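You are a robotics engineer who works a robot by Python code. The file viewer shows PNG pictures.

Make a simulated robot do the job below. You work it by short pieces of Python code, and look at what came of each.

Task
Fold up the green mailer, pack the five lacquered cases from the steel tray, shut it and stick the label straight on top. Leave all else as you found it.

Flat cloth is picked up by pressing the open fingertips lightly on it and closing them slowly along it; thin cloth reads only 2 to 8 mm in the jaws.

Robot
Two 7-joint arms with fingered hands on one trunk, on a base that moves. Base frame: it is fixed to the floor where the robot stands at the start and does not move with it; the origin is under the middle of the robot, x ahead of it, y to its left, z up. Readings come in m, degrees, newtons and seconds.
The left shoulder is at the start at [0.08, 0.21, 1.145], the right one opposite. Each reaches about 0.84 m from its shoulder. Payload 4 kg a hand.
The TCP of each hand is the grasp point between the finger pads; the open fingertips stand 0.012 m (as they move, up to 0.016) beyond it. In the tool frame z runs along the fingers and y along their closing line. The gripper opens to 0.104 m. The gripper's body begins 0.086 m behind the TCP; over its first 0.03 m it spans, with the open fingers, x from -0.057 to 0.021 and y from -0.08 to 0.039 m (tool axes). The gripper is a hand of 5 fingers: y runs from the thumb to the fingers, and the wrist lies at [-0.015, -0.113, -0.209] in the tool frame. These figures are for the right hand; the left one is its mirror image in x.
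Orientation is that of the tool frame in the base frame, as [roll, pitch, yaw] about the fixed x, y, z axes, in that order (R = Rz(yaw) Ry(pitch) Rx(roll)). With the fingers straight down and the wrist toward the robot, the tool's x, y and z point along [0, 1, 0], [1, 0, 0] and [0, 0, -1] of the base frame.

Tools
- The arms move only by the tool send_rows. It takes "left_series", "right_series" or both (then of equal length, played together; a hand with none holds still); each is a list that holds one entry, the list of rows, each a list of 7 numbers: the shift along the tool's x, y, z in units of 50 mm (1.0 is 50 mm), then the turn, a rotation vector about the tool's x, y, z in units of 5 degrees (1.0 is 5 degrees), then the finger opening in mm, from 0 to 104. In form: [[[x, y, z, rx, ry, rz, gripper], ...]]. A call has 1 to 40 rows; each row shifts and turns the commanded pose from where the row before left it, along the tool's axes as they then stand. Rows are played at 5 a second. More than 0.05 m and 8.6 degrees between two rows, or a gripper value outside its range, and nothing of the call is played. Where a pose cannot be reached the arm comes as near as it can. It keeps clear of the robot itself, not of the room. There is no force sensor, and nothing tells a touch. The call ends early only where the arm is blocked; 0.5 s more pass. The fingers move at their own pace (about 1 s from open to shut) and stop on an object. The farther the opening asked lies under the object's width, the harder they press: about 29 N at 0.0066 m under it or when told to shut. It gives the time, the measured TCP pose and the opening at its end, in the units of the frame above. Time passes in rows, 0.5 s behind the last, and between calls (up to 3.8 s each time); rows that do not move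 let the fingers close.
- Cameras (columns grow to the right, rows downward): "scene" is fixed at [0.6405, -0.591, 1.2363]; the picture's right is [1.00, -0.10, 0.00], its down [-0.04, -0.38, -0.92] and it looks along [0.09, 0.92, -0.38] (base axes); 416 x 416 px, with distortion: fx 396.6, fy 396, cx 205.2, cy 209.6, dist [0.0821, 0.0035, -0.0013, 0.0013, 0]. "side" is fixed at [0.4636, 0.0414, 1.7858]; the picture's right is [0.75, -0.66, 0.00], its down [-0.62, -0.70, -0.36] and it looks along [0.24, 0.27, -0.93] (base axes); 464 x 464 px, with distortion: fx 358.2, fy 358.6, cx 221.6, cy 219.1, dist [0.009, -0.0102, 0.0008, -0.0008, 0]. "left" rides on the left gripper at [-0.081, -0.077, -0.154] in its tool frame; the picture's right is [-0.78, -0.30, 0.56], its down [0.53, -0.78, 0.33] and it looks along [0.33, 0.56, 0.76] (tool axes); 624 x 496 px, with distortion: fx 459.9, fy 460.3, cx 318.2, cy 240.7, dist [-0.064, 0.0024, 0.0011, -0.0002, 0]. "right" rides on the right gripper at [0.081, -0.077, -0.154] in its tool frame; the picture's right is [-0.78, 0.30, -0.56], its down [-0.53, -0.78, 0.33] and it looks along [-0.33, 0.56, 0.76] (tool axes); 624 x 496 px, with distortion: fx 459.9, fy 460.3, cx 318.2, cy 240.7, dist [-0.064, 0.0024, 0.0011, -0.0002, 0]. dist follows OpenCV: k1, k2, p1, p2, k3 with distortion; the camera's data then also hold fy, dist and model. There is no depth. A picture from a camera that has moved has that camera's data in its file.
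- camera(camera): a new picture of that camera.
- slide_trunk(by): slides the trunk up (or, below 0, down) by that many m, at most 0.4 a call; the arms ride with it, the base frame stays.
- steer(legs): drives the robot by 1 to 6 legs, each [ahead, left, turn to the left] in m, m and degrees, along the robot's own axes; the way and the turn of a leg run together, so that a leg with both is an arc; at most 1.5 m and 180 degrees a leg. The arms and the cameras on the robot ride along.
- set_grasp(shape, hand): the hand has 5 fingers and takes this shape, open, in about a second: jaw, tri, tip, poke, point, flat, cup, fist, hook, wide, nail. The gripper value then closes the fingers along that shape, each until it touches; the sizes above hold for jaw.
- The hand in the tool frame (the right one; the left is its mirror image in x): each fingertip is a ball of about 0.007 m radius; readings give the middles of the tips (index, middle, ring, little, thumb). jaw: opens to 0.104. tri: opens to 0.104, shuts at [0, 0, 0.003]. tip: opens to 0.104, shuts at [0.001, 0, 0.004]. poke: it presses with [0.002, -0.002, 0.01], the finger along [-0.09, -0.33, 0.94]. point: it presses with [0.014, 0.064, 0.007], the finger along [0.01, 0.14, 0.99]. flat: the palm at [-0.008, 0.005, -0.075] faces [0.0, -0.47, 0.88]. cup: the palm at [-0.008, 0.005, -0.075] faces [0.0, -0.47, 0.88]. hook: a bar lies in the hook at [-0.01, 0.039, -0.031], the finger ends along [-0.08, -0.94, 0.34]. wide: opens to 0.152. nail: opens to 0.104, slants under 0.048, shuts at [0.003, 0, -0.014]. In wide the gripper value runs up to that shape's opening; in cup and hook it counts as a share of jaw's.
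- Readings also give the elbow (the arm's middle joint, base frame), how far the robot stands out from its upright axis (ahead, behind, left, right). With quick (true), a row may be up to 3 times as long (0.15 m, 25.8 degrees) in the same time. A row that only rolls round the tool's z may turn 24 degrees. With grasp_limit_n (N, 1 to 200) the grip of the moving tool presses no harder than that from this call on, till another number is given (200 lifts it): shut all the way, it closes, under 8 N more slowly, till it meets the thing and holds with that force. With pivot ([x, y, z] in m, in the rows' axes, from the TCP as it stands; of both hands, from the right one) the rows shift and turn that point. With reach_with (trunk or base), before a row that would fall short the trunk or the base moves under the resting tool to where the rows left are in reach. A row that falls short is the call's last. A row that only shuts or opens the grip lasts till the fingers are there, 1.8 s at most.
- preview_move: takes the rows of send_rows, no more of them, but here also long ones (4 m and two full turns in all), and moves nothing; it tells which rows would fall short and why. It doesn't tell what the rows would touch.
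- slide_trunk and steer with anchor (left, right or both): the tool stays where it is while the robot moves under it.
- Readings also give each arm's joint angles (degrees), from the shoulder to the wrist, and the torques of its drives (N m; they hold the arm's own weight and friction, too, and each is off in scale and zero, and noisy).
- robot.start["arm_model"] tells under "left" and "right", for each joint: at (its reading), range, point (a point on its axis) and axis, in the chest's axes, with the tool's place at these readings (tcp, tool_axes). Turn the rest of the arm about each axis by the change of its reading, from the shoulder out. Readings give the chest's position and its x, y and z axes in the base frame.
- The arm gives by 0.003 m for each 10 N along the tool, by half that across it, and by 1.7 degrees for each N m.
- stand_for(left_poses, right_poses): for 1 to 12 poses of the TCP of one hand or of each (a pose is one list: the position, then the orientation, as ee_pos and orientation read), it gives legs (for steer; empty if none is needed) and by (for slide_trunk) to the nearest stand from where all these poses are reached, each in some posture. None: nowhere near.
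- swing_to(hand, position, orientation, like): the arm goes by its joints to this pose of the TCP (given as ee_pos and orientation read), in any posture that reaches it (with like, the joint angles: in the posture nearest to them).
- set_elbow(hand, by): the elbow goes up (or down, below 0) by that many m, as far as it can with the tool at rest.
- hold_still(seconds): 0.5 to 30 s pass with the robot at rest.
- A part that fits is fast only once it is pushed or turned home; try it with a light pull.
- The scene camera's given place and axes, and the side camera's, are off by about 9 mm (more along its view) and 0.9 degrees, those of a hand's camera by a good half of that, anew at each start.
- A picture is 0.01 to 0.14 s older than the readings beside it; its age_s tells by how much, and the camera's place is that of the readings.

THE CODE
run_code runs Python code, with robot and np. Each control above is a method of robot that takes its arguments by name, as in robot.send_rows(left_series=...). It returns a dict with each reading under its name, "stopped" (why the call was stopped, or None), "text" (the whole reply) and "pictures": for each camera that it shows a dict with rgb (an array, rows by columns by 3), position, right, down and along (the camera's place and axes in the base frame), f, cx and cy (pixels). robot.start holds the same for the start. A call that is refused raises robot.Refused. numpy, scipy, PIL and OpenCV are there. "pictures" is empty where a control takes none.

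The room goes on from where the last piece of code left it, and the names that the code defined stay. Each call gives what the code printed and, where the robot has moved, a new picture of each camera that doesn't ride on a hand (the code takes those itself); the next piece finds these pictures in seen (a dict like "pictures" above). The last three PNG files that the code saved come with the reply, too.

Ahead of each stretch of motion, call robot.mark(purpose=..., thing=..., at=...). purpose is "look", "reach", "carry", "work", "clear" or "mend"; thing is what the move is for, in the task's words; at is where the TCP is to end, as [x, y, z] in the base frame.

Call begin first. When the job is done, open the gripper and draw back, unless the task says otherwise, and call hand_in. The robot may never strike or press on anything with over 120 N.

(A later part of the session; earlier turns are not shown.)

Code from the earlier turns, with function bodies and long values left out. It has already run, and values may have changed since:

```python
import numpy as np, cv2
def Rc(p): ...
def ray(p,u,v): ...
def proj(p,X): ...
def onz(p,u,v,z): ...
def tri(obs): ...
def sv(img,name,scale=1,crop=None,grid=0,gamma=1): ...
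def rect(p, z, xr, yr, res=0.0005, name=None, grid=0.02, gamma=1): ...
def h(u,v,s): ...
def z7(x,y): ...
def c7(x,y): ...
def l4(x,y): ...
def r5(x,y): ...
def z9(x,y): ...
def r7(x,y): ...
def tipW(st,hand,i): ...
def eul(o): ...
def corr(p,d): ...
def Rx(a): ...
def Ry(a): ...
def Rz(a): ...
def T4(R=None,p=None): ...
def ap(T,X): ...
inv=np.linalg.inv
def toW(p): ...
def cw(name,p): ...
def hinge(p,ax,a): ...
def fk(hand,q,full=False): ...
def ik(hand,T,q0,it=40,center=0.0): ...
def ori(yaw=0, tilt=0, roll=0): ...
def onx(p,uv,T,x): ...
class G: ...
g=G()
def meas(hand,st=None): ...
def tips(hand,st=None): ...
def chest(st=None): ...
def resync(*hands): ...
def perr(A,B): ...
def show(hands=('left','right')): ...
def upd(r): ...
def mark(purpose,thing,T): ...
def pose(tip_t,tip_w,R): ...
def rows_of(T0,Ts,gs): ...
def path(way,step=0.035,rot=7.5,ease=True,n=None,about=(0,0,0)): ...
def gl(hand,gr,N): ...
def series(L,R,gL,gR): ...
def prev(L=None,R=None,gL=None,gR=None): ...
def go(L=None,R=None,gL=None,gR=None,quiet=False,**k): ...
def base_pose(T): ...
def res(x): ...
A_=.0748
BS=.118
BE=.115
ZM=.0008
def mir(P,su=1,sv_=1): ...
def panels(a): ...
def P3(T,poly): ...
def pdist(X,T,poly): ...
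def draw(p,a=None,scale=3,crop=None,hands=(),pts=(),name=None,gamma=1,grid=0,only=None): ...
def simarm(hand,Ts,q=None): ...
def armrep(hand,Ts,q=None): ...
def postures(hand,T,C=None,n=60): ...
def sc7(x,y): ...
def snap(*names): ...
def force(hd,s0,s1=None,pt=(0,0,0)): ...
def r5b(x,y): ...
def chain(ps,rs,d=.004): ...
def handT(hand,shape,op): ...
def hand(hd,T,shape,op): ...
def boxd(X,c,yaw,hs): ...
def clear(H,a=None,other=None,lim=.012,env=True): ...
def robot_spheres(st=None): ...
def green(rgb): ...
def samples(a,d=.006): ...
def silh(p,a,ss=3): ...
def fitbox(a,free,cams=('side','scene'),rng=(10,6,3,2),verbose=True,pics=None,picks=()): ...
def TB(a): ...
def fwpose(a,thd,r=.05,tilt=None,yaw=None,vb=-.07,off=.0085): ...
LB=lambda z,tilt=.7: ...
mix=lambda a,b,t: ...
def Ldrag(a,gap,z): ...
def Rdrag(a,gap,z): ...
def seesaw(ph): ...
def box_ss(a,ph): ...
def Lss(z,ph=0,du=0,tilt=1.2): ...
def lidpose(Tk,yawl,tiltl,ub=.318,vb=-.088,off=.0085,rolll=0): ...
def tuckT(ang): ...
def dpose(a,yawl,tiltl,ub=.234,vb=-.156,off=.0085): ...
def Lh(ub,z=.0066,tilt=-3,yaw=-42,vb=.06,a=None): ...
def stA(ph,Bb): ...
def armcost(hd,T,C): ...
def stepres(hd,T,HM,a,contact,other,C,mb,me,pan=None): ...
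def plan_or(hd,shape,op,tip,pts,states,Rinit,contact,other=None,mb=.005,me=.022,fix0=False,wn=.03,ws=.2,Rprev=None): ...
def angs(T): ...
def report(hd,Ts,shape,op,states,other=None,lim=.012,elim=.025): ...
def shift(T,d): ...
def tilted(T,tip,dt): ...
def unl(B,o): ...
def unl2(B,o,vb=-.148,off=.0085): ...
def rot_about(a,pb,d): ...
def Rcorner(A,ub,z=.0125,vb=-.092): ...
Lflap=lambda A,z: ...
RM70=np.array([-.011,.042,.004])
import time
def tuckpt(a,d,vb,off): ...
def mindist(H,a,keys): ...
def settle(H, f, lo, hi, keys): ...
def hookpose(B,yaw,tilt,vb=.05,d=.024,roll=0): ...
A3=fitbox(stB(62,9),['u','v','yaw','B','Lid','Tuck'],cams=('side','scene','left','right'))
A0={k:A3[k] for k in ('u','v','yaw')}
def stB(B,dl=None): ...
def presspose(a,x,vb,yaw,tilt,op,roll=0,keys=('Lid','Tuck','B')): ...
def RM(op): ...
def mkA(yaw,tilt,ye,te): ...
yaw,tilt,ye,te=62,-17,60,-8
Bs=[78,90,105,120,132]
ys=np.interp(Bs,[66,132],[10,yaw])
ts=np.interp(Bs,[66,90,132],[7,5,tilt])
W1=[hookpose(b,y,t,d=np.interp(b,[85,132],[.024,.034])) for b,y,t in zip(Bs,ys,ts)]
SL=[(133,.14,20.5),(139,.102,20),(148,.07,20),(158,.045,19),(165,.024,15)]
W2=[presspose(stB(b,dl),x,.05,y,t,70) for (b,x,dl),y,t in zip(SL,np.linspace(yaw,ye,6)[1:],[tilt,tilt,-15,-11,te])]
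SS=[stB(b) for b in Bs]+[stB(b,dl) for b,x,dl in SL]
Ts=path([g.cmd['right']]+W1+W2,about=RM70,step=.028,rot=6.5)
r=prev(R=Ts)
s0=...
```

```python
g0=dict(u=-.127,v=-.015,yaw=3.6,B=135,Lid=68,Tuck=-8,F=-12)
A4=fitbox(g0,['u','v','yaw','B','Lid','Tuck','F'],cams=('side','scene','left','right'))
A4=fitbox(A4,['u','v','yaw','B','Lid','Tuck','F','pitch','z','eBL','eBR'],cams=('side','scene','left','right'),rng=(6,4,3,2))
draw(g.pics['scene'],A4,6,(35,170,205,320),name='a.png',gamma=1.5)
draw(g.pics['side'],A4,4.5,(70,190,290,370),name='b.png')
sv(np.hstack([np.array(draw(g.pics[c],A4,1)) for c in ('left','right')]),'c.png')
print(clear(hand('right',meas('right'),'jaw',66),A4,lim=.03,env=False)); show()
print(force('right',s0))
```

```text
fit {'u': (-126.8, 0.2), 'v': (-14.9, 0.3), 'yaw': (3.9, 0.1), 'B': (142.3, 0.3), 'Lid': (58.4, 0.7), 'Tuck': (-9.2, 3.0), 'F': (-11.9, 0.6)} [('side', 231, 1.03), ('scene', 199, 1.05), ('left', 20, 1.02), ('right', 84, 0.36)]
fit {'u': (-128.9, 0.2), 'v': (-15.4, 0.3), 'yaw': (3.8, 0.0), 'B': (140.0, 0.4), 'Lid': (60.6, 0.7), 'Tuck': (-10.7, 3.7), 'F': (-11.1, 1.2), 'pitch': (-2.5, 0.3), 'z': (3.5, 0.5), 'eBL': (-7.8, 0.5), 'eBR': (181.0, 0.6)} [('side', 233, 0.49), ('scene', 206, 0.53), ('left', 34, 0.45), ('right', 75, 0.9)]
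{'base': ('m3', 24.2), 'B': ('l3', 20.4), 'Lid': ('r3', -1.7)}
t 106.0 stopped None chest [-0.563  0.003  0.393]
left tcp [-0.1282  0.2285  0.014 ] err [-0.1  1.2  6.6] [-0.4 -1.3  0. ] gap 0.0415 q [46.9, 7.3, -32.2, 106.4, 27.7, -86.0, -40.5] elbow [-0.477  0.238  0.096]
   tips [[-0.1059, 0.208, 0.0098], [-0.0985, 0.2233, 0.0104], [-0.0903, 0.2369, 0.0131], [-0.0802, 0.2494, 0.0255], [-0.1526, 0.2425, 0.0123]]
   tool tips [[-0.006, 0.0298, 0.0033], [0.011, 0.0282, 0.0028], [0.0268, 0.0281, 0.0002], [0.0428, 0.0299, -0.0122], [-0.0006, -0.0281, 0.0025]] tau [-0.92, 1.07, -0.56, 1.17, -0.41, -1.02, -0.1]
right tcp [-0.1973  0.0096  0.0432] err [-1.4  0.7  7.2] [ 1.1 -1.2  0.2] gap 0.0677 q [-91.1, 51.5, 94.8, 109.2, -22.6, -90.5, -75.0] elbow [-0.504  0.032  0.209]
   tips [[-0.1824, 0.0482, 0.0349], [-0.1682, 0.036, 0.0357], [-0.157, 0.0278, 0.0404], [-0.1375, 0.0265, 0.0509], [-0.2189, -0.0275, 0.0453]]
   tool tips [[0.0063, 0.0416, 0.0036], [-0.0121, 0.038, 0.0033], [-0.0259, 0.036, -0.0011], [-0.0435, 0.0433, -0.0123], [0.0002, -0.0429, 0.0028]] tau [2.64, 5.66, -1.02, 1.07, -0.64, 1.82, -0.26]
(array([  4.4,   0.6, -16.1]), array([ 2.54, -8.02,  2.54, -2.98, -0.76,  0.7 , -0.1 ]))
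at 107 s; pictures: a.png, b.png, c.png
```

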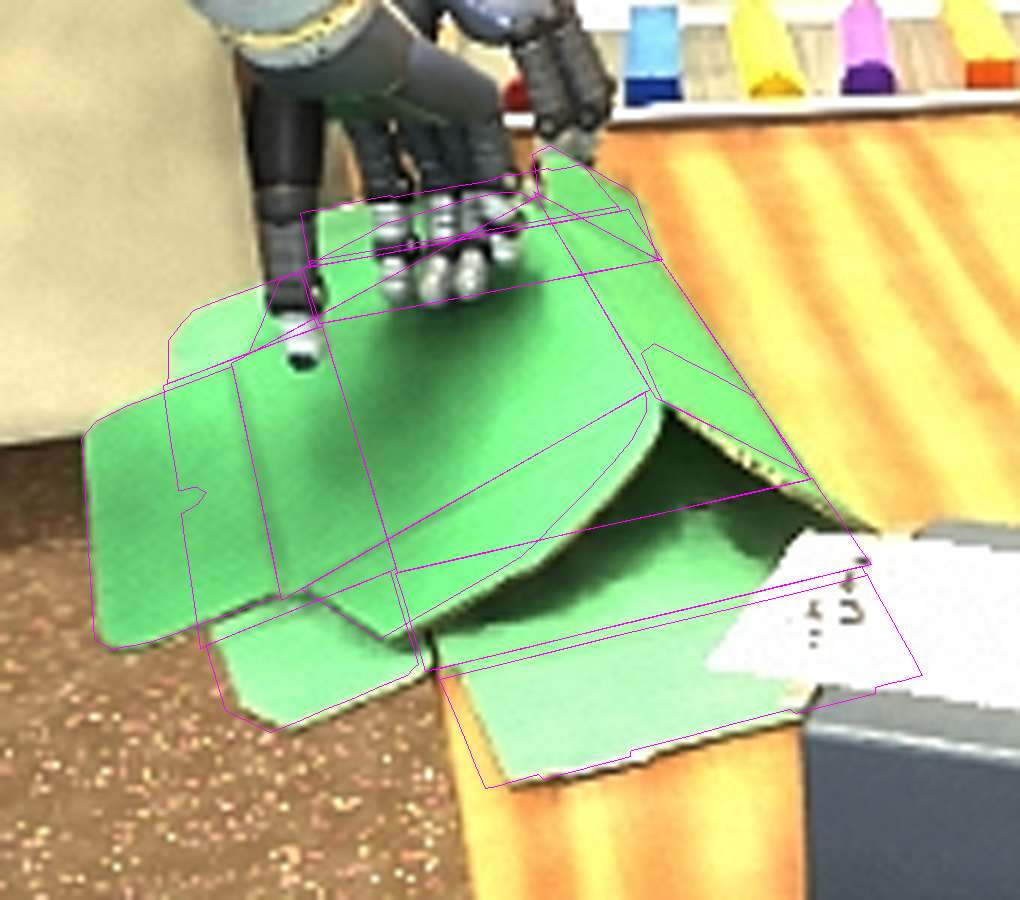

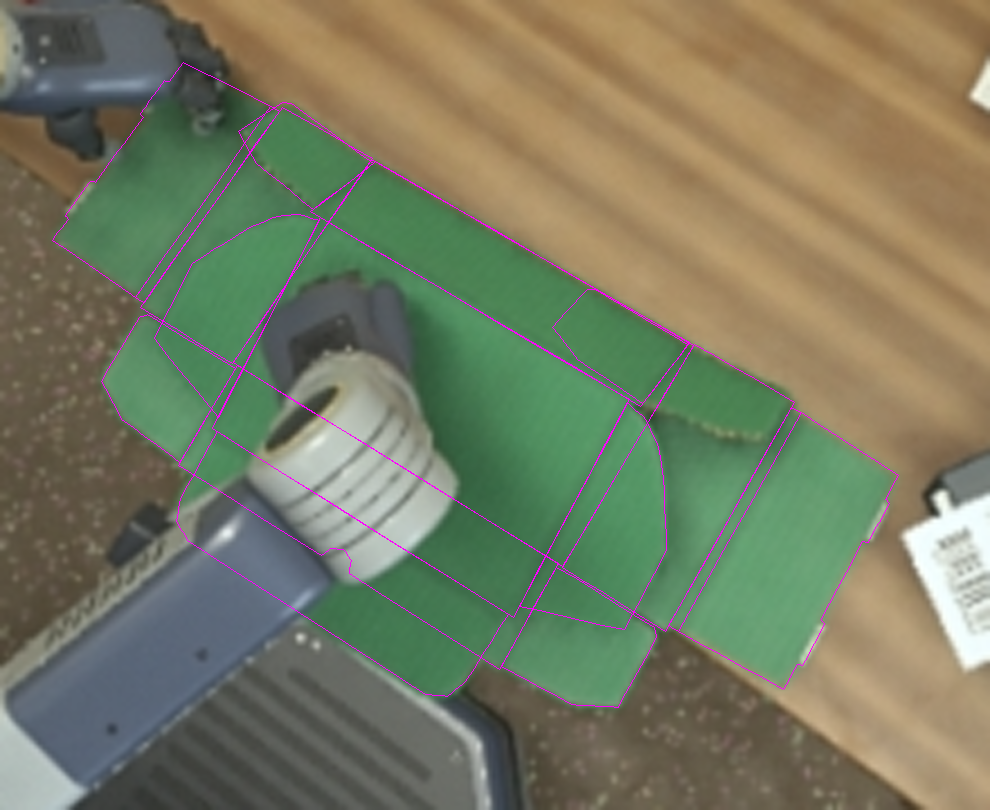

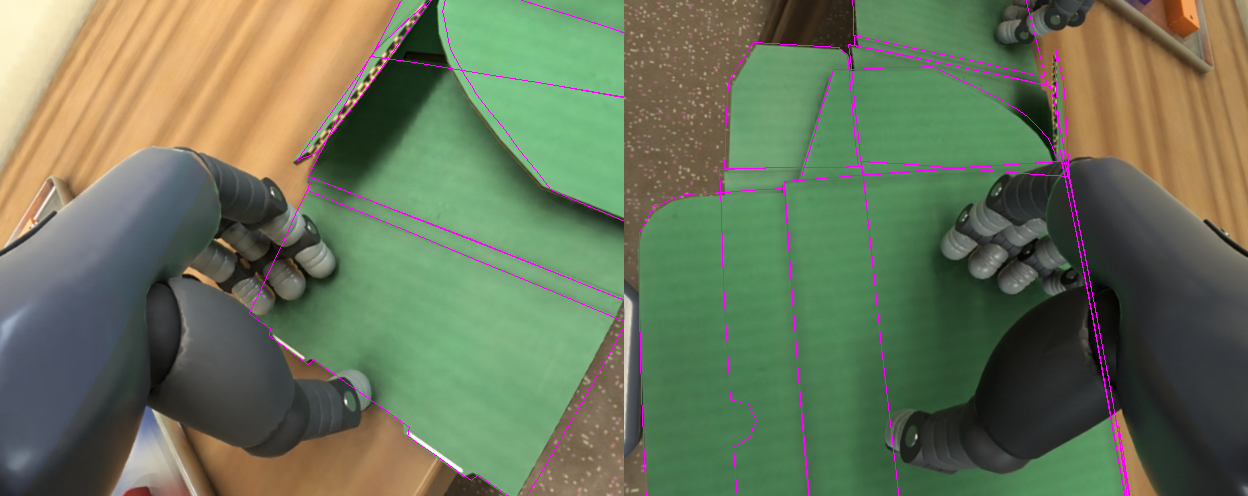

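```python
src=r'''
from scipy.optimize import minimize
def bpts(poly,d=.002):
    c=np.array(poly+poly[:1]); o=[]
    for i in range(len(poly)):
        n=max(1,int(np.linalg.norm(c[i+1]-c[i])/d)); o+=list(c[i]+(c[i+1]-c[i])*(np.arange(n)/n)[:,None])
    return np.c_[np.array(o),np.full(len(o),ZM)]
def near(Y,poly):
    c=np.array(poly); p=Y[:,:2]; e=np.roll(c,-1,0)-c
    w=p[:,None]-c[None]; t=np.clip((w*e).sum(2)/(e*e).sum(1),0,1); q=c[None]+t[...,None]*e; d=np.linalg.norm(p[:,None]-q,axis=2); j=d.argmin(1); Q=q[np.arange(len(p)),j]
    cr=e[None,:,0]*w[...,1]-e[None,:,1]*w[...,0]; ins=(cr>=0).all(1)|(cr<=0).all(1); Q[ins]=p[ins]
    return np.c_[Q,np.full(len(Q),ZM)]
EAR=[(.077,BE),(.077,.181),(.081,.185),(.1255,.185),(.138,.161),(.141,BE)]
SP={'O':[(-.0755,BS),(.0755,BS),(.0755,.1875),(-.0755,.1875)],'M':[(-.072,.1875),(.072,.1875),(.072,.194),(-.072,.194)],'I':[(-.072,.194),(.072,.194),(.0687,.261),(-.0687,.261)]}
EP=bpts(EAR,.0015); EP=EP[EP[:,1]>BE+.004]
def hx(y,a):
    c,s=np.cos(np.radians(a)),np.sin(np.radians(a)); T=np.eye(4); T[1:3,1:3]=[[c,-s],[s,c]]; p=np.array([0,y,ZM]); T[:3,3]=p-T[:3,:3]@p; return T
def hy(x,a):
    c,s=np.cos(np.radians(a)),np.sin(np.radians(a)); T=np.eye(4); T[0,0]=T[2,2]=c; T[0,2]=-s; T[2,0]=s; p=np.array([x,0,ZM]); T[:3,3]=p-T[:3,:3]@p; return T
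def earT(B,e): return hy(A_,B)@hx(BE,e)
def sideT(O,I):
    To=hx(BS,O); Tm=To@hx(.1875,I/2); return {'O':To,'M':Tm,'I':Tm@hx(.194,I/2)}
RE={k:np.array([[*(np.array(p[1])+(np.array(p[2])-p[1])*t),ZM] for t in np.linspace(0,1,50 if k!='M' else 5)]) for k,p in SP.items()}
RE['I']=np.vstack([RE['I'],[[u,.261,ZM] for u in np.arange(0,.0687,.0015)]])
def contacts(Te,Ts,rad=.0015):
    out=[]; X=ap(Te,EP); Ti=inv(Te)
    for k,T in Ts.items():
        Y=ap(inv(T),X); m=np.abs(Y[:,2]-ZM)<rad
        if m.any():
            Q=near(Y[m],SP[k]); d=np.linalg.norm(Y[m]-Q,axis=1); j=d.argmin()
            if d[j]<rad: out.append((k,EP[m][j],Q[j],d[j]))
        Y=ap(Ti@T,RE[k]); m=np.abs(Y[:,2]-ZM)<rad
        if m.any():
            Q=near(Y[m],EAR); d=np.linalg.norm(Y[m]-Q,axis=1); j=d.argmin()
            if d[j]<rad: out.append((k,Q[j],RE[k][m][j],d[j]))
    return out
def simroll(traj,B0=58,e0=60,mu=.35,kB=.0044,ke=.0012,KP=2e4,step=.35,log=12):
    traj=np.array(traj,float); s=np.r_[0,np.cumsum(np.abs(np.diff(traj,axis=0)).max(1))]; q=np.array([B0,e0],float); out=[]; Tp=sideT(*traj[0]); r=np.pi/180; nxt=0; Nmax=0
    for t in np.arange(0,s[-1]+step,step):
        O,I=np.interp(t,s,traj[:,0]),np.interp(t,s,traj[:,1]); Ts=sideT(O,I); Te=earT(*q); cs=contacts(Te,Tp,.003); lin=[]
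        for k,pe,pp,d in cs:
            n=(ap(Te,pe)-ap(Tp[k],pp))/max(d,1e-9); J=np.stack([(ap(earT(q[0]+.01,q[1]),pe)-ap(Te,pe))/.01,(ap(earT(q[0],q[1]+.01),pe)-ap(Te,pe))/.01],1)
            lin.append((n,J,ap(Ts[k],pp)-ap(Tp[k],pp),d,KP*max(0,.0015-d)))
        def E(x):
            v=.5*kB*r*(q[0]+x[0]-B0)**2+.5*ke*r*(q[1]+x[1]-e0)**2+.012*r*np.hypot(x[0],.01)+.003*r*np.hypot(x[1],.01)+.5*r*(.06*x[0]**2+.012*x[1]**2)*.3
            for n,J,dp,d,N in lin:
                w=J@x-dp; wn=w@n; v+=.5*KP*max(0,.0015-d-wn)**2+mu*N*np.sqrt(max(w@w-wn*wn,0)+1e-10)
            return v*1e4
        x=minimize(E,[0,0],method='BFGS',options={'gtol':1e-4}).x; q=q+np.clip(x,-1.2,1.2); Tp=Ts
        Nmax=max([Nmax]+[l[4] for l in lin])
        if t>=nxt: out.append((round(O),round(I),round(q[0]),round(q[1]),round(Nmax,1))); nxt+=log; Nmax=0
    out.append((round(O),round(I),round(q[0]),round(q[1]),round(Nmax,1)))
    return out
'''
open('lib8.py','w').write(src); exec(src)
t0=time.time()
for nm,tr in [('up then roll',[(0,0),(90,0),(90,178)]),('preroll',[(0,0),(50,0),(50,110),(90,110),(90,178)])]:
    for B0_ in (58,64):
        print(nm,B0_,simroll(tr,B0=B0_,log=15)); print(round(time.time()-t0))
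```

```text
up then roll 58 [(0, 0, 58, 60, 0), (15, 0, 58, 60, 0), (30, 0, 58, 60, 0), (45, 0, 58, 60, 0), (60, 0, 57, 71, np.float64(0.3)), (75, 0, 56, 80, np.float64(0.5)), (90, 0, 56, 89, np.float64(0.8)), (90, 15, 56, 91, np.float64(0.9)), (90, 30, 57, 93, np.float64(0.8)), (90, 45, 58, 95, np.float64(1.1)), (90, 60, 58, 99, np.float64(3.6)), (90, 75, 59, 106, np.float64(11.6)), (90, 90, 65, 114, np.float64(30.0)), (90, 105, 68, 118, np.float64(30.0)), (90, 120, 70, 113, np.float64(30.0)), (90, 135, 70, 109, np.float64(30.0)), (90, 150, 70, 101, np.float64(30.0)), (90, 165, 70, 98, np.float64(29.8)), (90, 178, 69, 105, np.float64(30.0))]
4
up then roll 64 [(0, 0, 64, 60, 0), (15, 0, 64, 60, 0), (30, 0, 64, 60, 0), (45, 0, 64, 64, np.float64(0.2)), (60, 0, 62, 73, np.float64(0.4)), (75, 0, 62, 81, np.float64(0.5)), (90, 0, 62, 89, np.float64(0.7)), (90, 15, 62, 90, np.float64(0.6)), (90, 30, 62, 92, np.float64(1.2)), (90, 45, 62, 94, np.float64(1.8)), (90, 60, 63, 98, np.float64(3.4)), (90, 75, 65, 103, np.float64(10.2)), (90, 90, 65, 104, np.float64(29.9)), (90, 105, 67, 106, np.float64(29.9)), (90, 120, 69, 99, np.float64(29.9)), (90, 135, 70, 96, np.float64(30.0)), (90, 150, 72, 96, np.float64(30.0)), (90, 165, 74, 98, np.float64(29.9)), (90, 178, 74, 100, np.float64(30.0))]
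7
preroll 58 [(0, 0, 58, 60, 0), (15, 0, 58, 60, 0), (30, 0, 58, 60, 0), (45, 0, 58, 60, 0), (50, 10, 58, 64, np.float64(0.2)), (50, 25, 58, 64, np.float64(0.1)), (50, 40, 58, 64, np.float64(0.1)), (50, 55, 58, 64, np.float64(0.1)), (50, 70, 58, 64, np.float64(0.1)), (50, 85, 58, 67, np.float64(0.8)), (50, 100, 62, 79, np.float64(2.2)), (55, 110, 68, 102, np.float64(11.9)), (70, 110, 76, 130, np.float64(17.8)), (85, 110, 98, 164, np.float64(29.9)), (90, 120, 81, 144, np.float64(30.0)), (90, 135, 75, 150, np.float64(29.8)), (90, 150, 69, 151, np.float64(30.0)), (90, 165, 77, 150, np.float64(29.8)), (90, 178, 56, 131, np.float64(29.9))]
10
preroll 64 [(0, 0, 64, 60, 0), (15, 0, 64, 60, 0), (30, 0, 64, 60, 0), (45, 0, 64, 64, np.float64(0.2)), (50, 10, 63, 67, np.float64(0.3)), (50, 25, 63, 67, np.float64(0.1)), (50, 40, 63, 67, np.float64(0.1)), (50, 55, 63, 67, np.float64(0.1)), (50, 70, 63, 67, np.float64(0.1)), (50, 85, 63, 67, np.float64(0.1)), (50, 100, 67, 73, np.float64(1.7)), (55, 110, 73, 95, np.float64(10.8)), (70, 110, 79, 121, np.float64(13.0)), (85, 110, 96, 154, np.float64(21.2)), (90, 120, 90, 111, np.float64(21.7)), (90, 135, 80, 93, np.float64(12.9)), (90, 150, 81, 93, np.float64(9.4)), (90, 165, 82, 93, np.float64(9.6)), (90, 178, 83, 92, np.float64(8.3))]
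14
at 107 s; pictures: none, as the robot has not moved
```

```python
s1=g.st
upd(robot.hold_still(seconds=6)); show(('right',))
print(force('right',s1))
snap('side','scene','left','right')
A5=fitbox(dict(A4,eBR=-8),['u','v','yaw','B','Lid','Tuck','F','pitch','z','eBL','eBR'],cams=('side','scene','left','right'),rng=(4,3,2))
sv(g.pics['left']['rgb'],'a.png',3,(260,0,560,230),gamma=.7)
```

```text
t 112.8 stopped None chest [-0.563  0.002  0.394]
right tcp [-0.1966  0.0083  0.0423] err [-0.7 -0.6  6.3] [ 1.  -1.5 -0. ] gap 0.0689 q [-91.5, 51.3, 95.1, 109.7, -22.3, -90.1, -75.2] elbow [-0.509  0.024  0.207]
   tips [[-0.1815, 0.0468, 0.034], [-0.1665, 0.0388, 0.0338], [-0.1519, 0.0307, 0.0385], [-0.1368, 0.025, 0.0503], [-0.2183, -0.0288, 0.0443]]
   tool tips [[0.0063, 0.0416, 0.0036], [-0.0107, 0.0422, 0.004], [-0.0274, 0.042, -0.0005], [-0.0435, 0.0433, -0.0123], [0.0002, -0.0429, 0.0028]] tau [1.52, 6.93, -1.66, 0.17, 0.1, 1.67, -0.2]
(array([ 0.3,  3.5, -0.2]), array([-1.12,  1.27, -0.64, -0.9 ,  0.74, -0.15,  0.06]))
fit {'u': (-125.6, 0.1), 'v': (-15.3, 0.2), 'yaw': (4.4, 0.0), 'B': (143.0, 0.3), 'Lid': (56.9, 0.7), 'Tuck': (-7.3, 2.8), 'F': (-11.6, 1.1), 'pitch': (-0.4, 0.3), 'z': (0.7, 0.4), 'eBL': (-12.6, 0.4), 'eBR': (-10.0, 0.8)} [('side', 232, 0.49), ('scene', 197, 0.52), ('left', 48, 1.23), ('right', 83, 0.23)]
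at 113 s; pictures: scene, side, a.png
```

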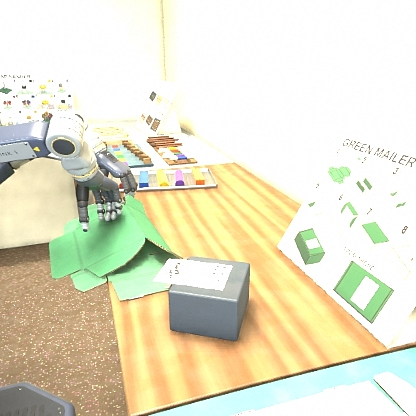

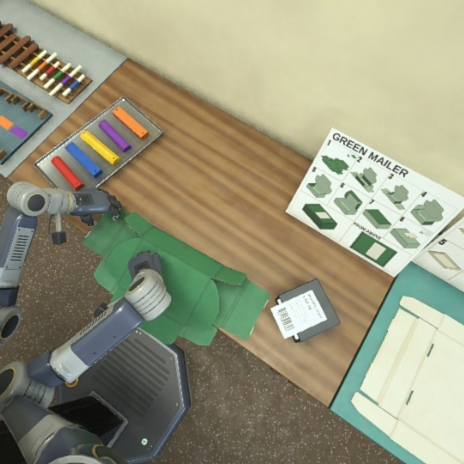

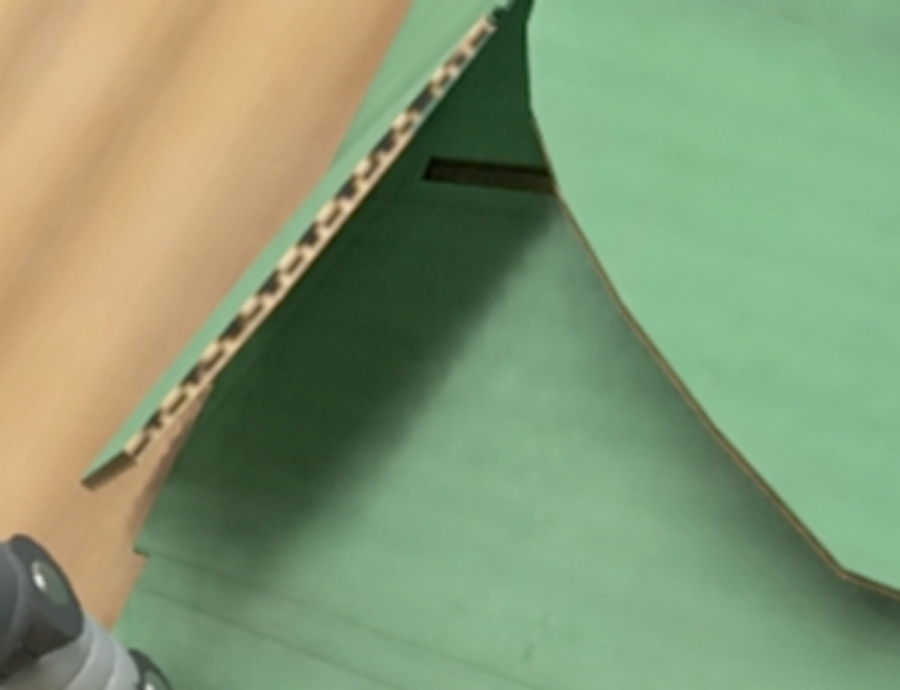

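```python
A0={k:A5[k] for k in ('u','v','yaw')}
def st2(B,Lid): return dict(A0,B=B,Lid=Lid,Tuck=2)
def stB(B,dl=None): return st2(B,26+.45*(B-61) if dl is None else dl)
SL=[(136,.062,51,60,-8),(118,.11,49,62,-14),(104,.15,45,60,-17)]
W2=[presspose(st2(b,dl),x,.05,y,t,70) for b,x,dl,y,t in SL]
Bs=[92,80,70,59]
W3=[hookpose(b,y,t,d=d) for b,y,t,d in zip(Bs,[50,36,26,18],[-10,-2,4,7],[.031,.028,.027,.026])]
SS=[st2(b,dl) for b,x,dl,y,t in SL]+[stB(b) for b in Bs]
for T,a in zip(W2+W3,SS):
    H=hand('right',T,'jaw',70); k=np.array([n[0] in 'tpwc' for n in H[2]]); Hn=(H[0][k],H[1][k],H[2][k])
    it=H[0][H[2]=='i3'][-1]; loc=ap(inv(panels(a)['Tuck'][0]),it); tt=ap(inv(panels(a)['Tuck'][0]),H[0][H[2]=='t3'][-1])
    print(a['B'],a['Lid'],ap(T,RM70).round(3),clear(Hn,a,lim=.03,env=False),'index from edge',round((.351-loc[0])*1e3),'thumb',round((tt[0]-.351)*1e3),round((ZM-tt[2])*1e3-8.2))
Ts=path([g.cmd['right']]+W2+W3,about=RM70,step=.03,rot=6.5); print(len(Ts))
r=prev(R=Ts)
```

```text
136 51 [-0.167  0.032  0.049] {'Lid': ('t3', 19.3)} index from edge 131 thumb -92 18
118 49 [-0.192  0.03   0.097] {'Lid': ('t3', 21.4), 'Tuck': ('t3', 12.5)} index from edge 83 thumb -41 13
104 45 [-0.193  0.03   0.157] {'Tuck': ('t3', 2.6)} index from edge 45 thumb 3 2
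92 39.95 [-0.164  0.032  0.211] {'Tuck': ('t3', 24.8)} index from edge 22 thumb 26 -28
80 34.55 [-0.104  0.036  0.237] {} index from edge 25 thumb 9 -60
70 30.05 [-0.05   0.04   0.244] {} index from edge 27 thumb -15 -76
59 25.1 [0.012 0.045 0.24 ] {} index from edge 25 thumb -40 -78
16
preview: every row is in reach
right fingertips at the last pose, as now bent (base frame): [[0.637, 0.408, 1.062], [0.645, 0.393, 1.062], [0.653, 0.379, 1.066], [0.662, 0.366, 1.079], [0.567, 0.359, 1.052]]
at 113 s; pictures: scene, side
```

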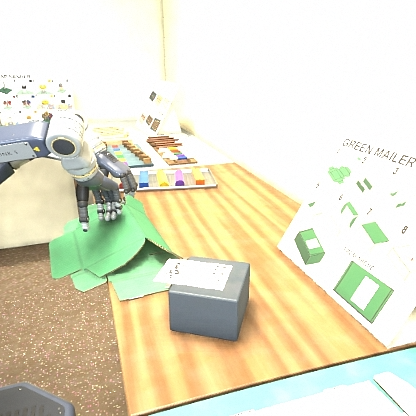

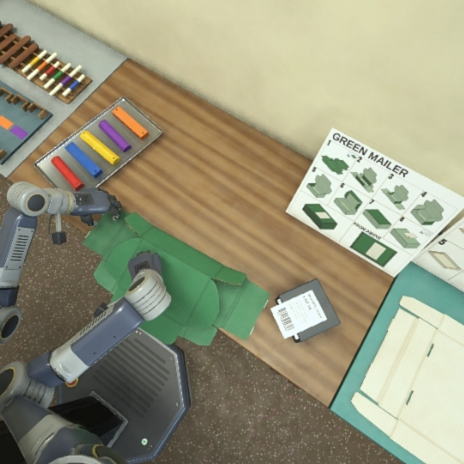

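```python
Ts=path([g.cmd['right']]+W2+W3[:2],about=RM70,step=.03,rot=6.5); print(len(Ts))
r=prev(R=Ts)
if 'short' not in r['text']:
    mark('work','back wall of the green mailer',Ts[-1])
    go(R=Ts); snap('side','scene','left','right')
    sv(g.pics['scene']['rgb'],'b.png',3,(20,20,340,330))
    sv(np.hstack([g.pics['left']['rgb'],g.pics['right']['rgb']]),'c.png')
```

```text
12
preview: every row is in reach
right fingertips at the last pose, as now bent (base frame): [[0.522, 0.37, 1.058], [0.535, 0.359, 1.058], [0.547, 0.349, 1.062], [0.561, 0.34, 1.075], [0.471, 0.302, 1.062]]
t 116.4 stopped None chest [-0.56   0.004  0.392]
right tcp [-0.1437  0.0198  0.2428] err [ 0.2 -0.7  0.4] [-0.1  0.2 -0.1] gap 0.0692 q [-81.2, 79.0, 67.0, 110.6, -56.4, -96.4, -53.8] elbow [-0.454  0.084  0.327]
   tips [[-0.1139, 0.0491, 0.2376], [-0.1034, 0.0357, 0.2372], [-0.093, 0.0234, 0.2415], [-0.0828, 0.0101, 0.2534], [-0.1787, -0.0052, 0.2416]]
   tool tips [[0.0063, 0.0416, 0.0036], [-0.0107, 0.0422, 0.004], [-0.0268, 0.0433, -0.0004], [-0.0435, 0.0433, -0.0123], [0.0002, -0.0429, 0.0028]] tau [0.4, 11.68, -4.88, 0.87, 0.7, 0.62, -0.22]
at 116 s; pictures: scene, side, b.png, c.png
```

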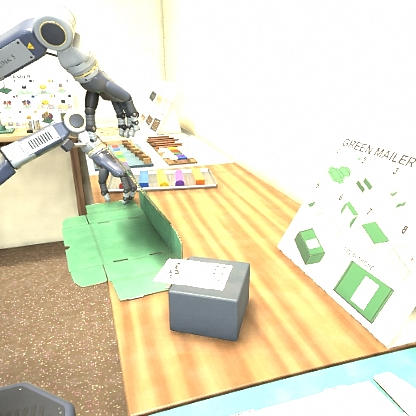

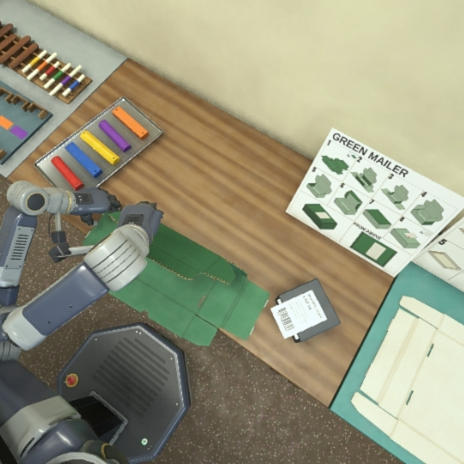

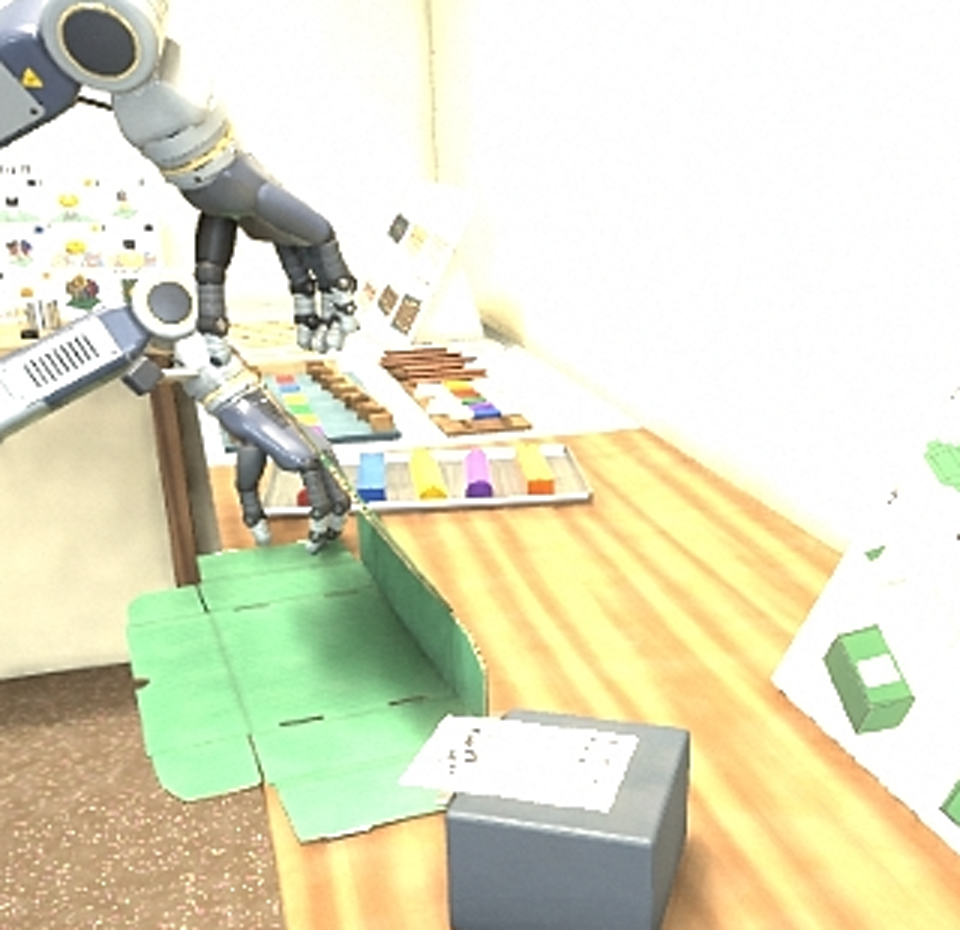

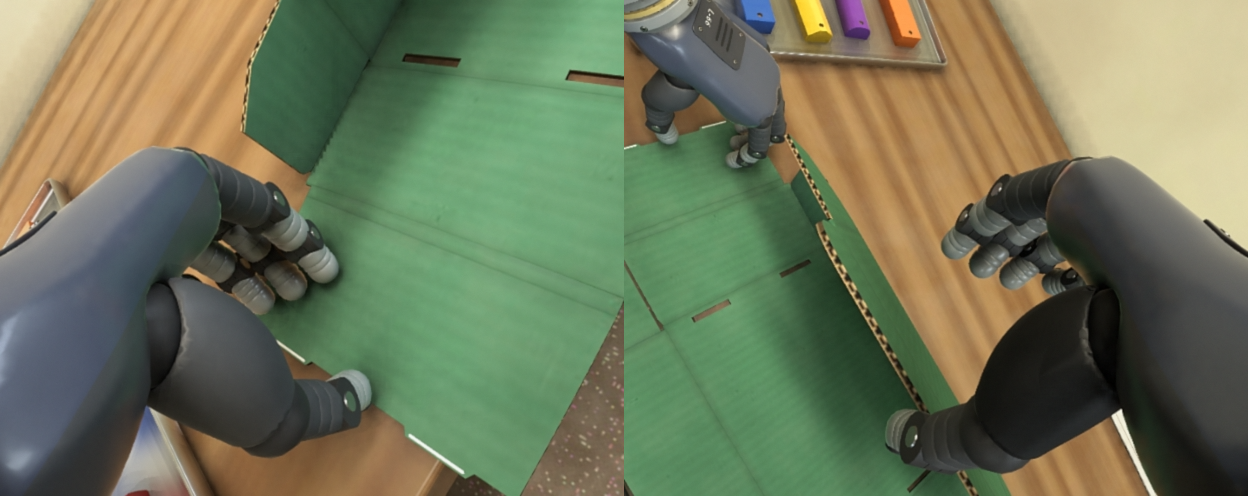

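```python
A6=fitbox(dict(A0,B=90,Lid=30,Tuck=0,F=-3,eBL=-5,eBR=-5),['u','v','yaw','B','Lid','Tuck','F','eBL','eBR'],cams=('side','scene','left','right'))
print(clear(hand('right',meas('right'),'jaw',70),A6,lim=.05,env=False))
draw(g.pics['scene'],A6,5,(50,90,230,310),name='a.png',gamma=1.4)
draw(g.pics['side'],A6,4.5,(70,190,290,370),name='b.png')
sv(np.hstack([np.array(draw(g.pics[c],A6,1)) for c in ('left','right')]),'c.png')
```

```text
fit {'u': (-125.7, 0.1), 'v': (-14.8, 0.2), 'yaw': (4.4, 0.0), 'B': (90.3, 0.2), 'Lid': (29.8, 0.2), 'Tuck': (-0.1, 0.4), 'F': (-0.6, 0.5), 'eBL': (-1.5, 0.6), 'eBR': (-0.1, 0.3)} [('side', 188, 0.51), ('scene', 190, 0.9), ('left', 35, 1.01), ('right', 193, 0.08)]
{'Lid': ('i3', 37.6), 'Tuck': ('t3', 13.6)}
at 116 s; pictures: a.png, b.png, c.png
```

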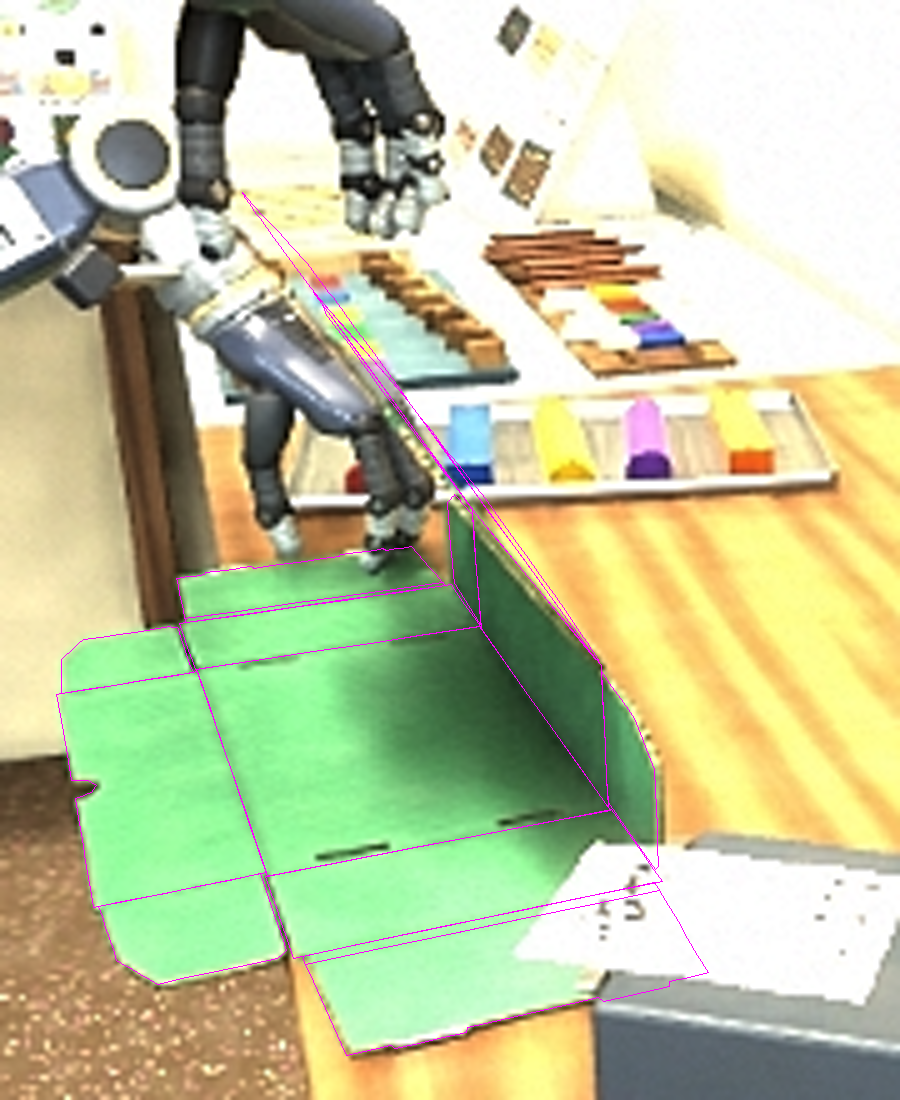

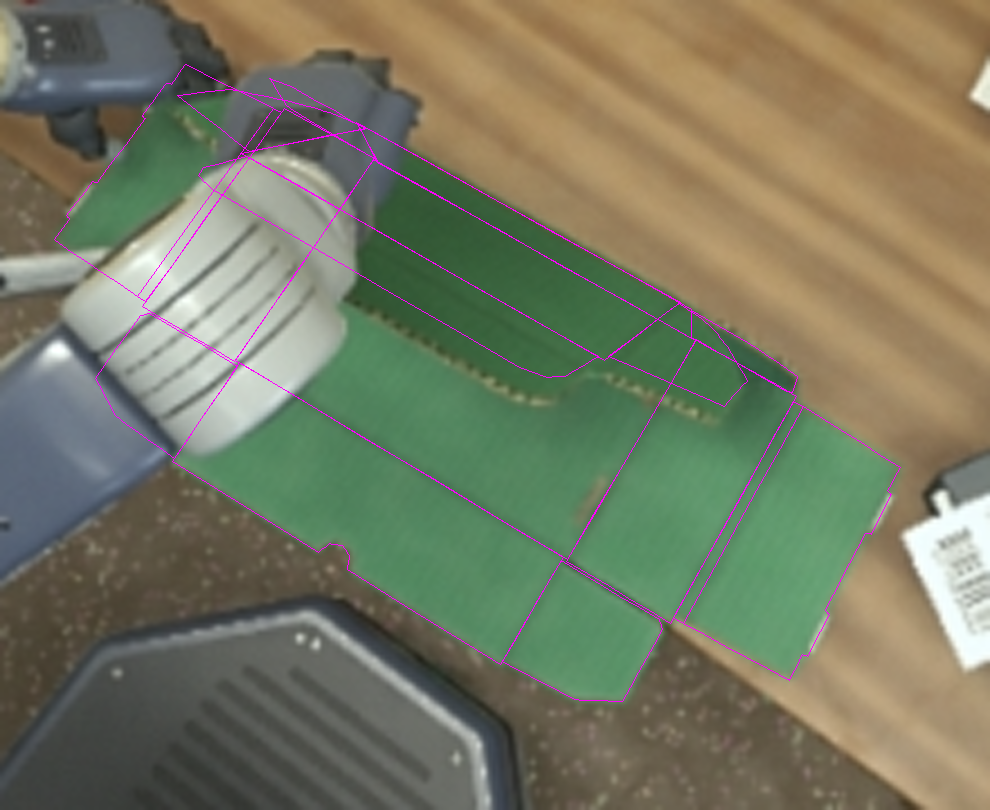

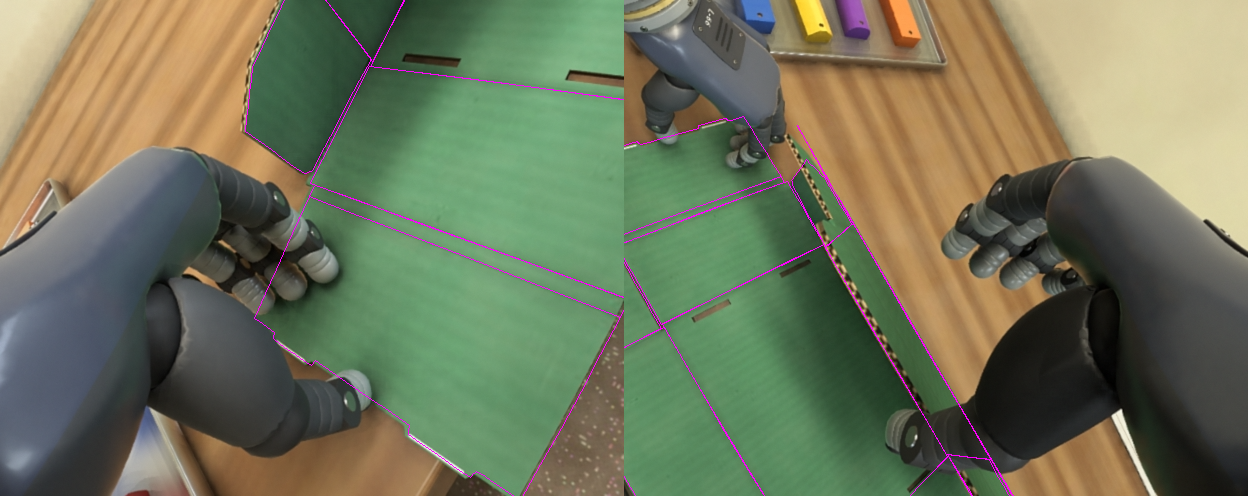

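```python
pk=[('side','DR',(.26,-.167),np.array([70+718/4.5-.4,190+421/4.5-.4]))]
A6=fitbox(dict(A6,Lid=38),['u','v','yaw','B','Lid','Tuck'],cams=('side','scene','left'),rng=(4,3,2),picks=pk)
print(clear(hand('right',meas('right'),'jaw',70),A6,lim=.05,env=False))
draw(g.pics['scene'],A6,5,(50,90,230,310),name='a.png',gamma=1.4)
draw(g.pics['side'],A6,4.5,(70,190,290,370),name='b.png')
sv(np.hstack([np.array(draw(g.pics[c],A6,1)) for c in ('left','right')]),'c.png')
```

```text
fit {'u': (-125.9, 0.1), 'v': (-14.9, 0.2), 'yaw': (4.6, 0.0), 'B': (90.6, 0.2), 'Lid': (38.7, 0.7), 'Tuck': (-0.1, 15.0)} [('side', 188, 0.81), ('scene', 246, 1.01), ('left', 25, 1.08)]
{'Tuck': ('t3', 5.0)}
at 116 s; pictures: a.png, b.png, c.png
```

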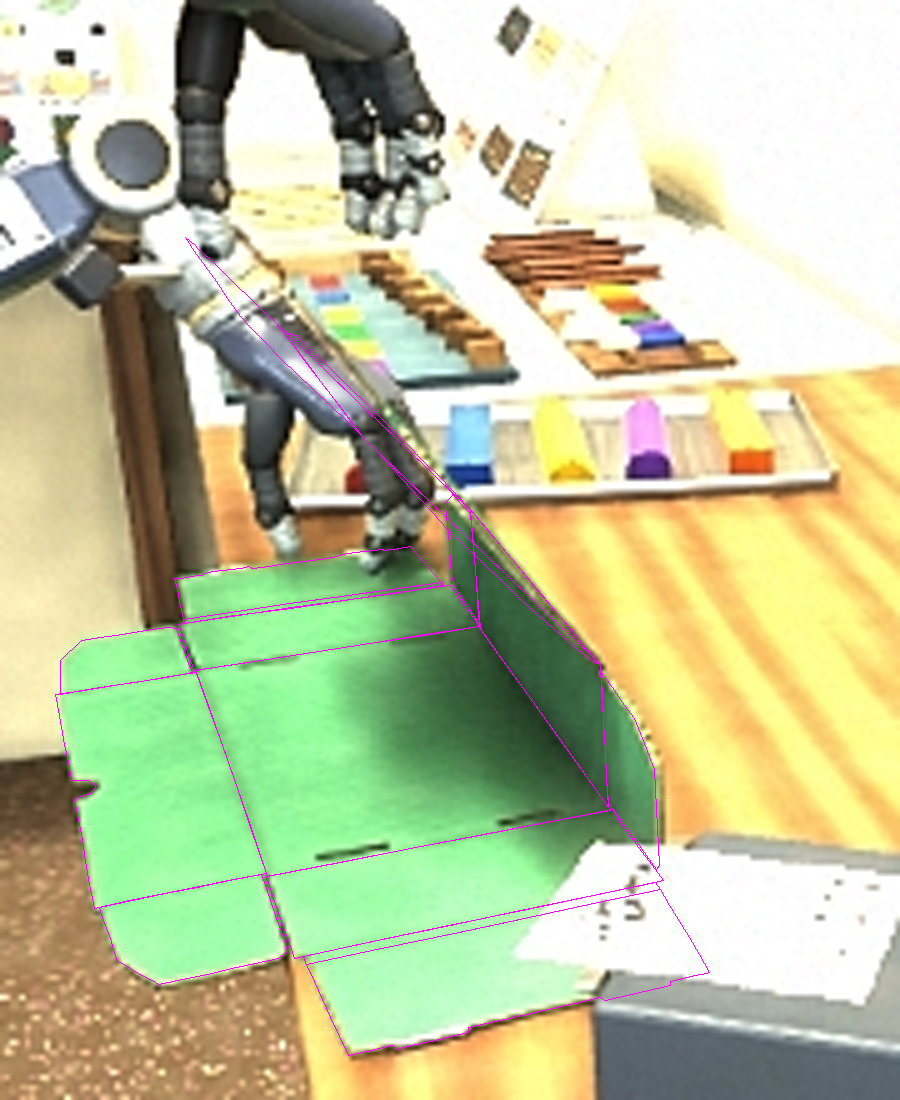

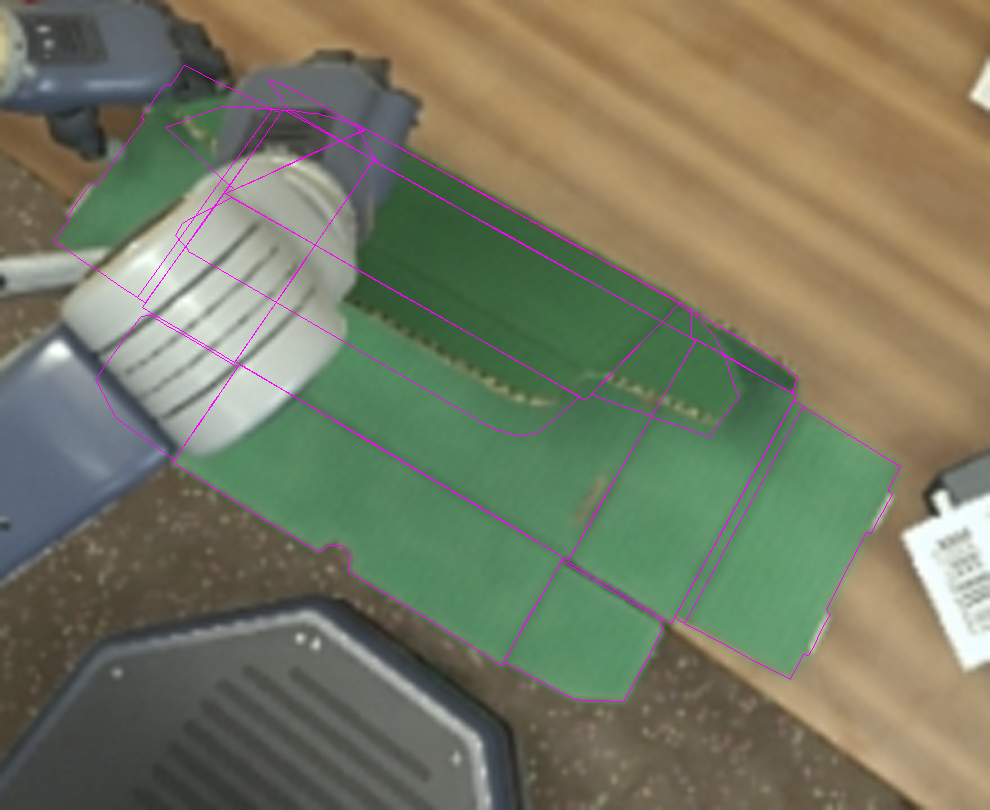

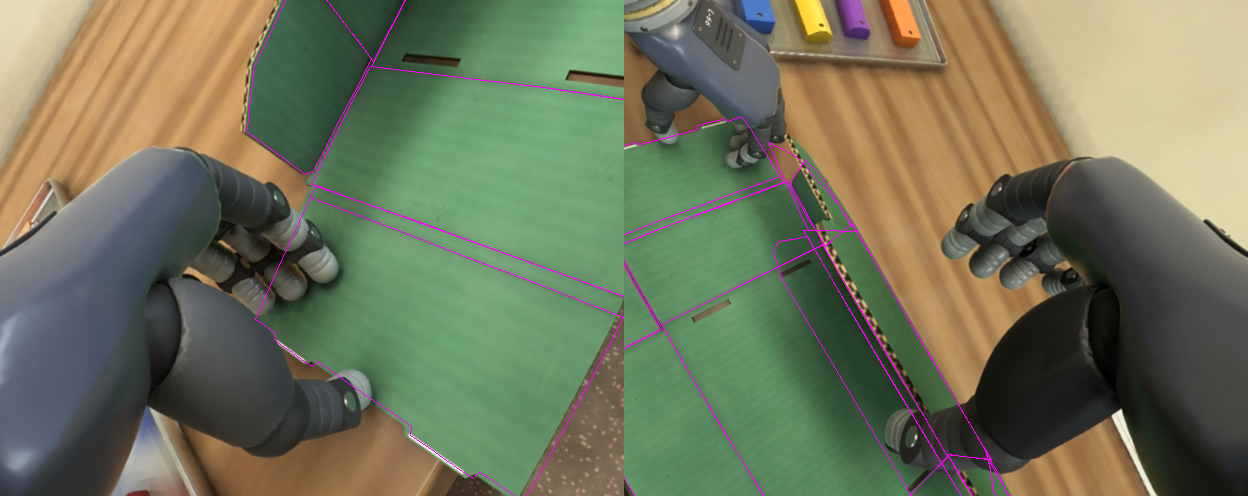

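```python
A6=dict(A6,Lid=34.5,Tuck=-3)
def fmt(o): return ' '.join('%d/%d:B%d,e%d,%.0fN'%x for x in o)
for B0_,e0_ in [(76,70),(80,70),(84,45),(84,55),(84,65),(84,78),(88,55)]:
    print(B0_,e0_,fmt(simroll([(0,0),(90,0),(90,180)],B0=B0_,e0=e0_,log=22,step=.25)))
```

```text
76 70 0/0:B76,e70,0N 22/0:B76,e70,0N 44/0:B76,e73,0N 66/0:B74,e81,0N 88/0:B74,e88,0N 90/20:B74,e89,1N 90/42:B75,e90,1N 90/64:B75,e91,1N 90/86:B76,e92,1N 90/108:B77,e93,3N 90/130:B79,e93,3N 90/152:B81,e93,3N 90/174:B83,e93,3N 90/180:B83,e92,2N
80 70 0/0:B80,e70,0N 22/0:B80,e70,0N 44/0:B78,e75,0N 66/0:B77,e82,0N 88/0:B77,e88,0N 90/20:B78,e89,1N 90/42:B78,e89,1N 90/64:B79,e90,1N 90/86:B79,e90,1N 90/108:B80,e90,1N 90/130:B81,e91,1N 90/152:B82,e91,1N 90/174:B83,e89,1N 90/180:B83,e89,1N
84 45 0/0:B84,e45,0N 22/0:B73,e51,1N 44/0:B71,e69,1N 66/0:B72,e80,1N 88/0:B76,e88,1N 90/20:B78,e89,1N 90/42:B79,e89,1N 90/64:B80,e89,1N 90/86:B81,e89,1N 90/108:B82,e89,1N 90/130:B82,e89,1N 90/152:B83,e89,1N 90/174:B83,e89,1N 90/180:B83,e89,1N
84 55 0/0:B84,e55,0N 22/0:B77,e58,1N 44/0:B75,e72,1N 66/0:B75,e81,1N 88/0:B77,e88,1N 90/20:B79,e89,1N 90/42:B80,e89,1N 90/64:B81,e89,1N 90/86:B81,e89,1N 90/108:B82,e89,0N 90/130:B82,e89,0N 90/152:B83,e89,0N 90/174:B83,e89,1N 90/180:B83,e89,1N
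84 65 0/0:B84,e65,0N 22/0:B81,e66,0N 44/0:B78,e76,0N 66/0:B78,e83,0N 88/0:B79,e88,0N 90/20:B80,e89,1N 90/42:B81,e89,0N 90/64:B82,e89,0N 90/86:B82,e89,0N 90/108:B82,e89,0N 90/130:B83,e89,0N 90/152:B83,e89,0N 90/174:B83,e89,0N 90/180:B83,e89,0N
84 78 0/0:B84,e78,0N 22/0:B84,e78,0N 44/0:B83,e80,0N 66/0:B83,e85,0N 88/0:B83,e88,0N 90/20:B83,e89,0N 90/42:B83,e89,0N 90/64:B83,e89,0N 90/86:B83,e89,0N 90/108:B84,e89,0N 90/130:B84,e89,0N 90/152:B84,e89,0N 90/174:B84,e89,0N 90/180:B84,e89,0N
88 55 0/0:B88,e55,0N 22/0:B77,e58,1N 44/0:B76,e74,1N 66/0:B78,e83,1N 88/0:B81,e88,1N 90/20:B83,e89,1N 90/42:B84,e89,1N 90/64:B85,e89,1N 90/86:B85,e89,1N 90/108:B86,e89,1N 90/130:B86,e89,1N 90/152:B86,e89,1N 90/174:B86,e89,1N 90/180:B86,e89,1N
at 116 s; pictures: none, as the robot has not moved
```

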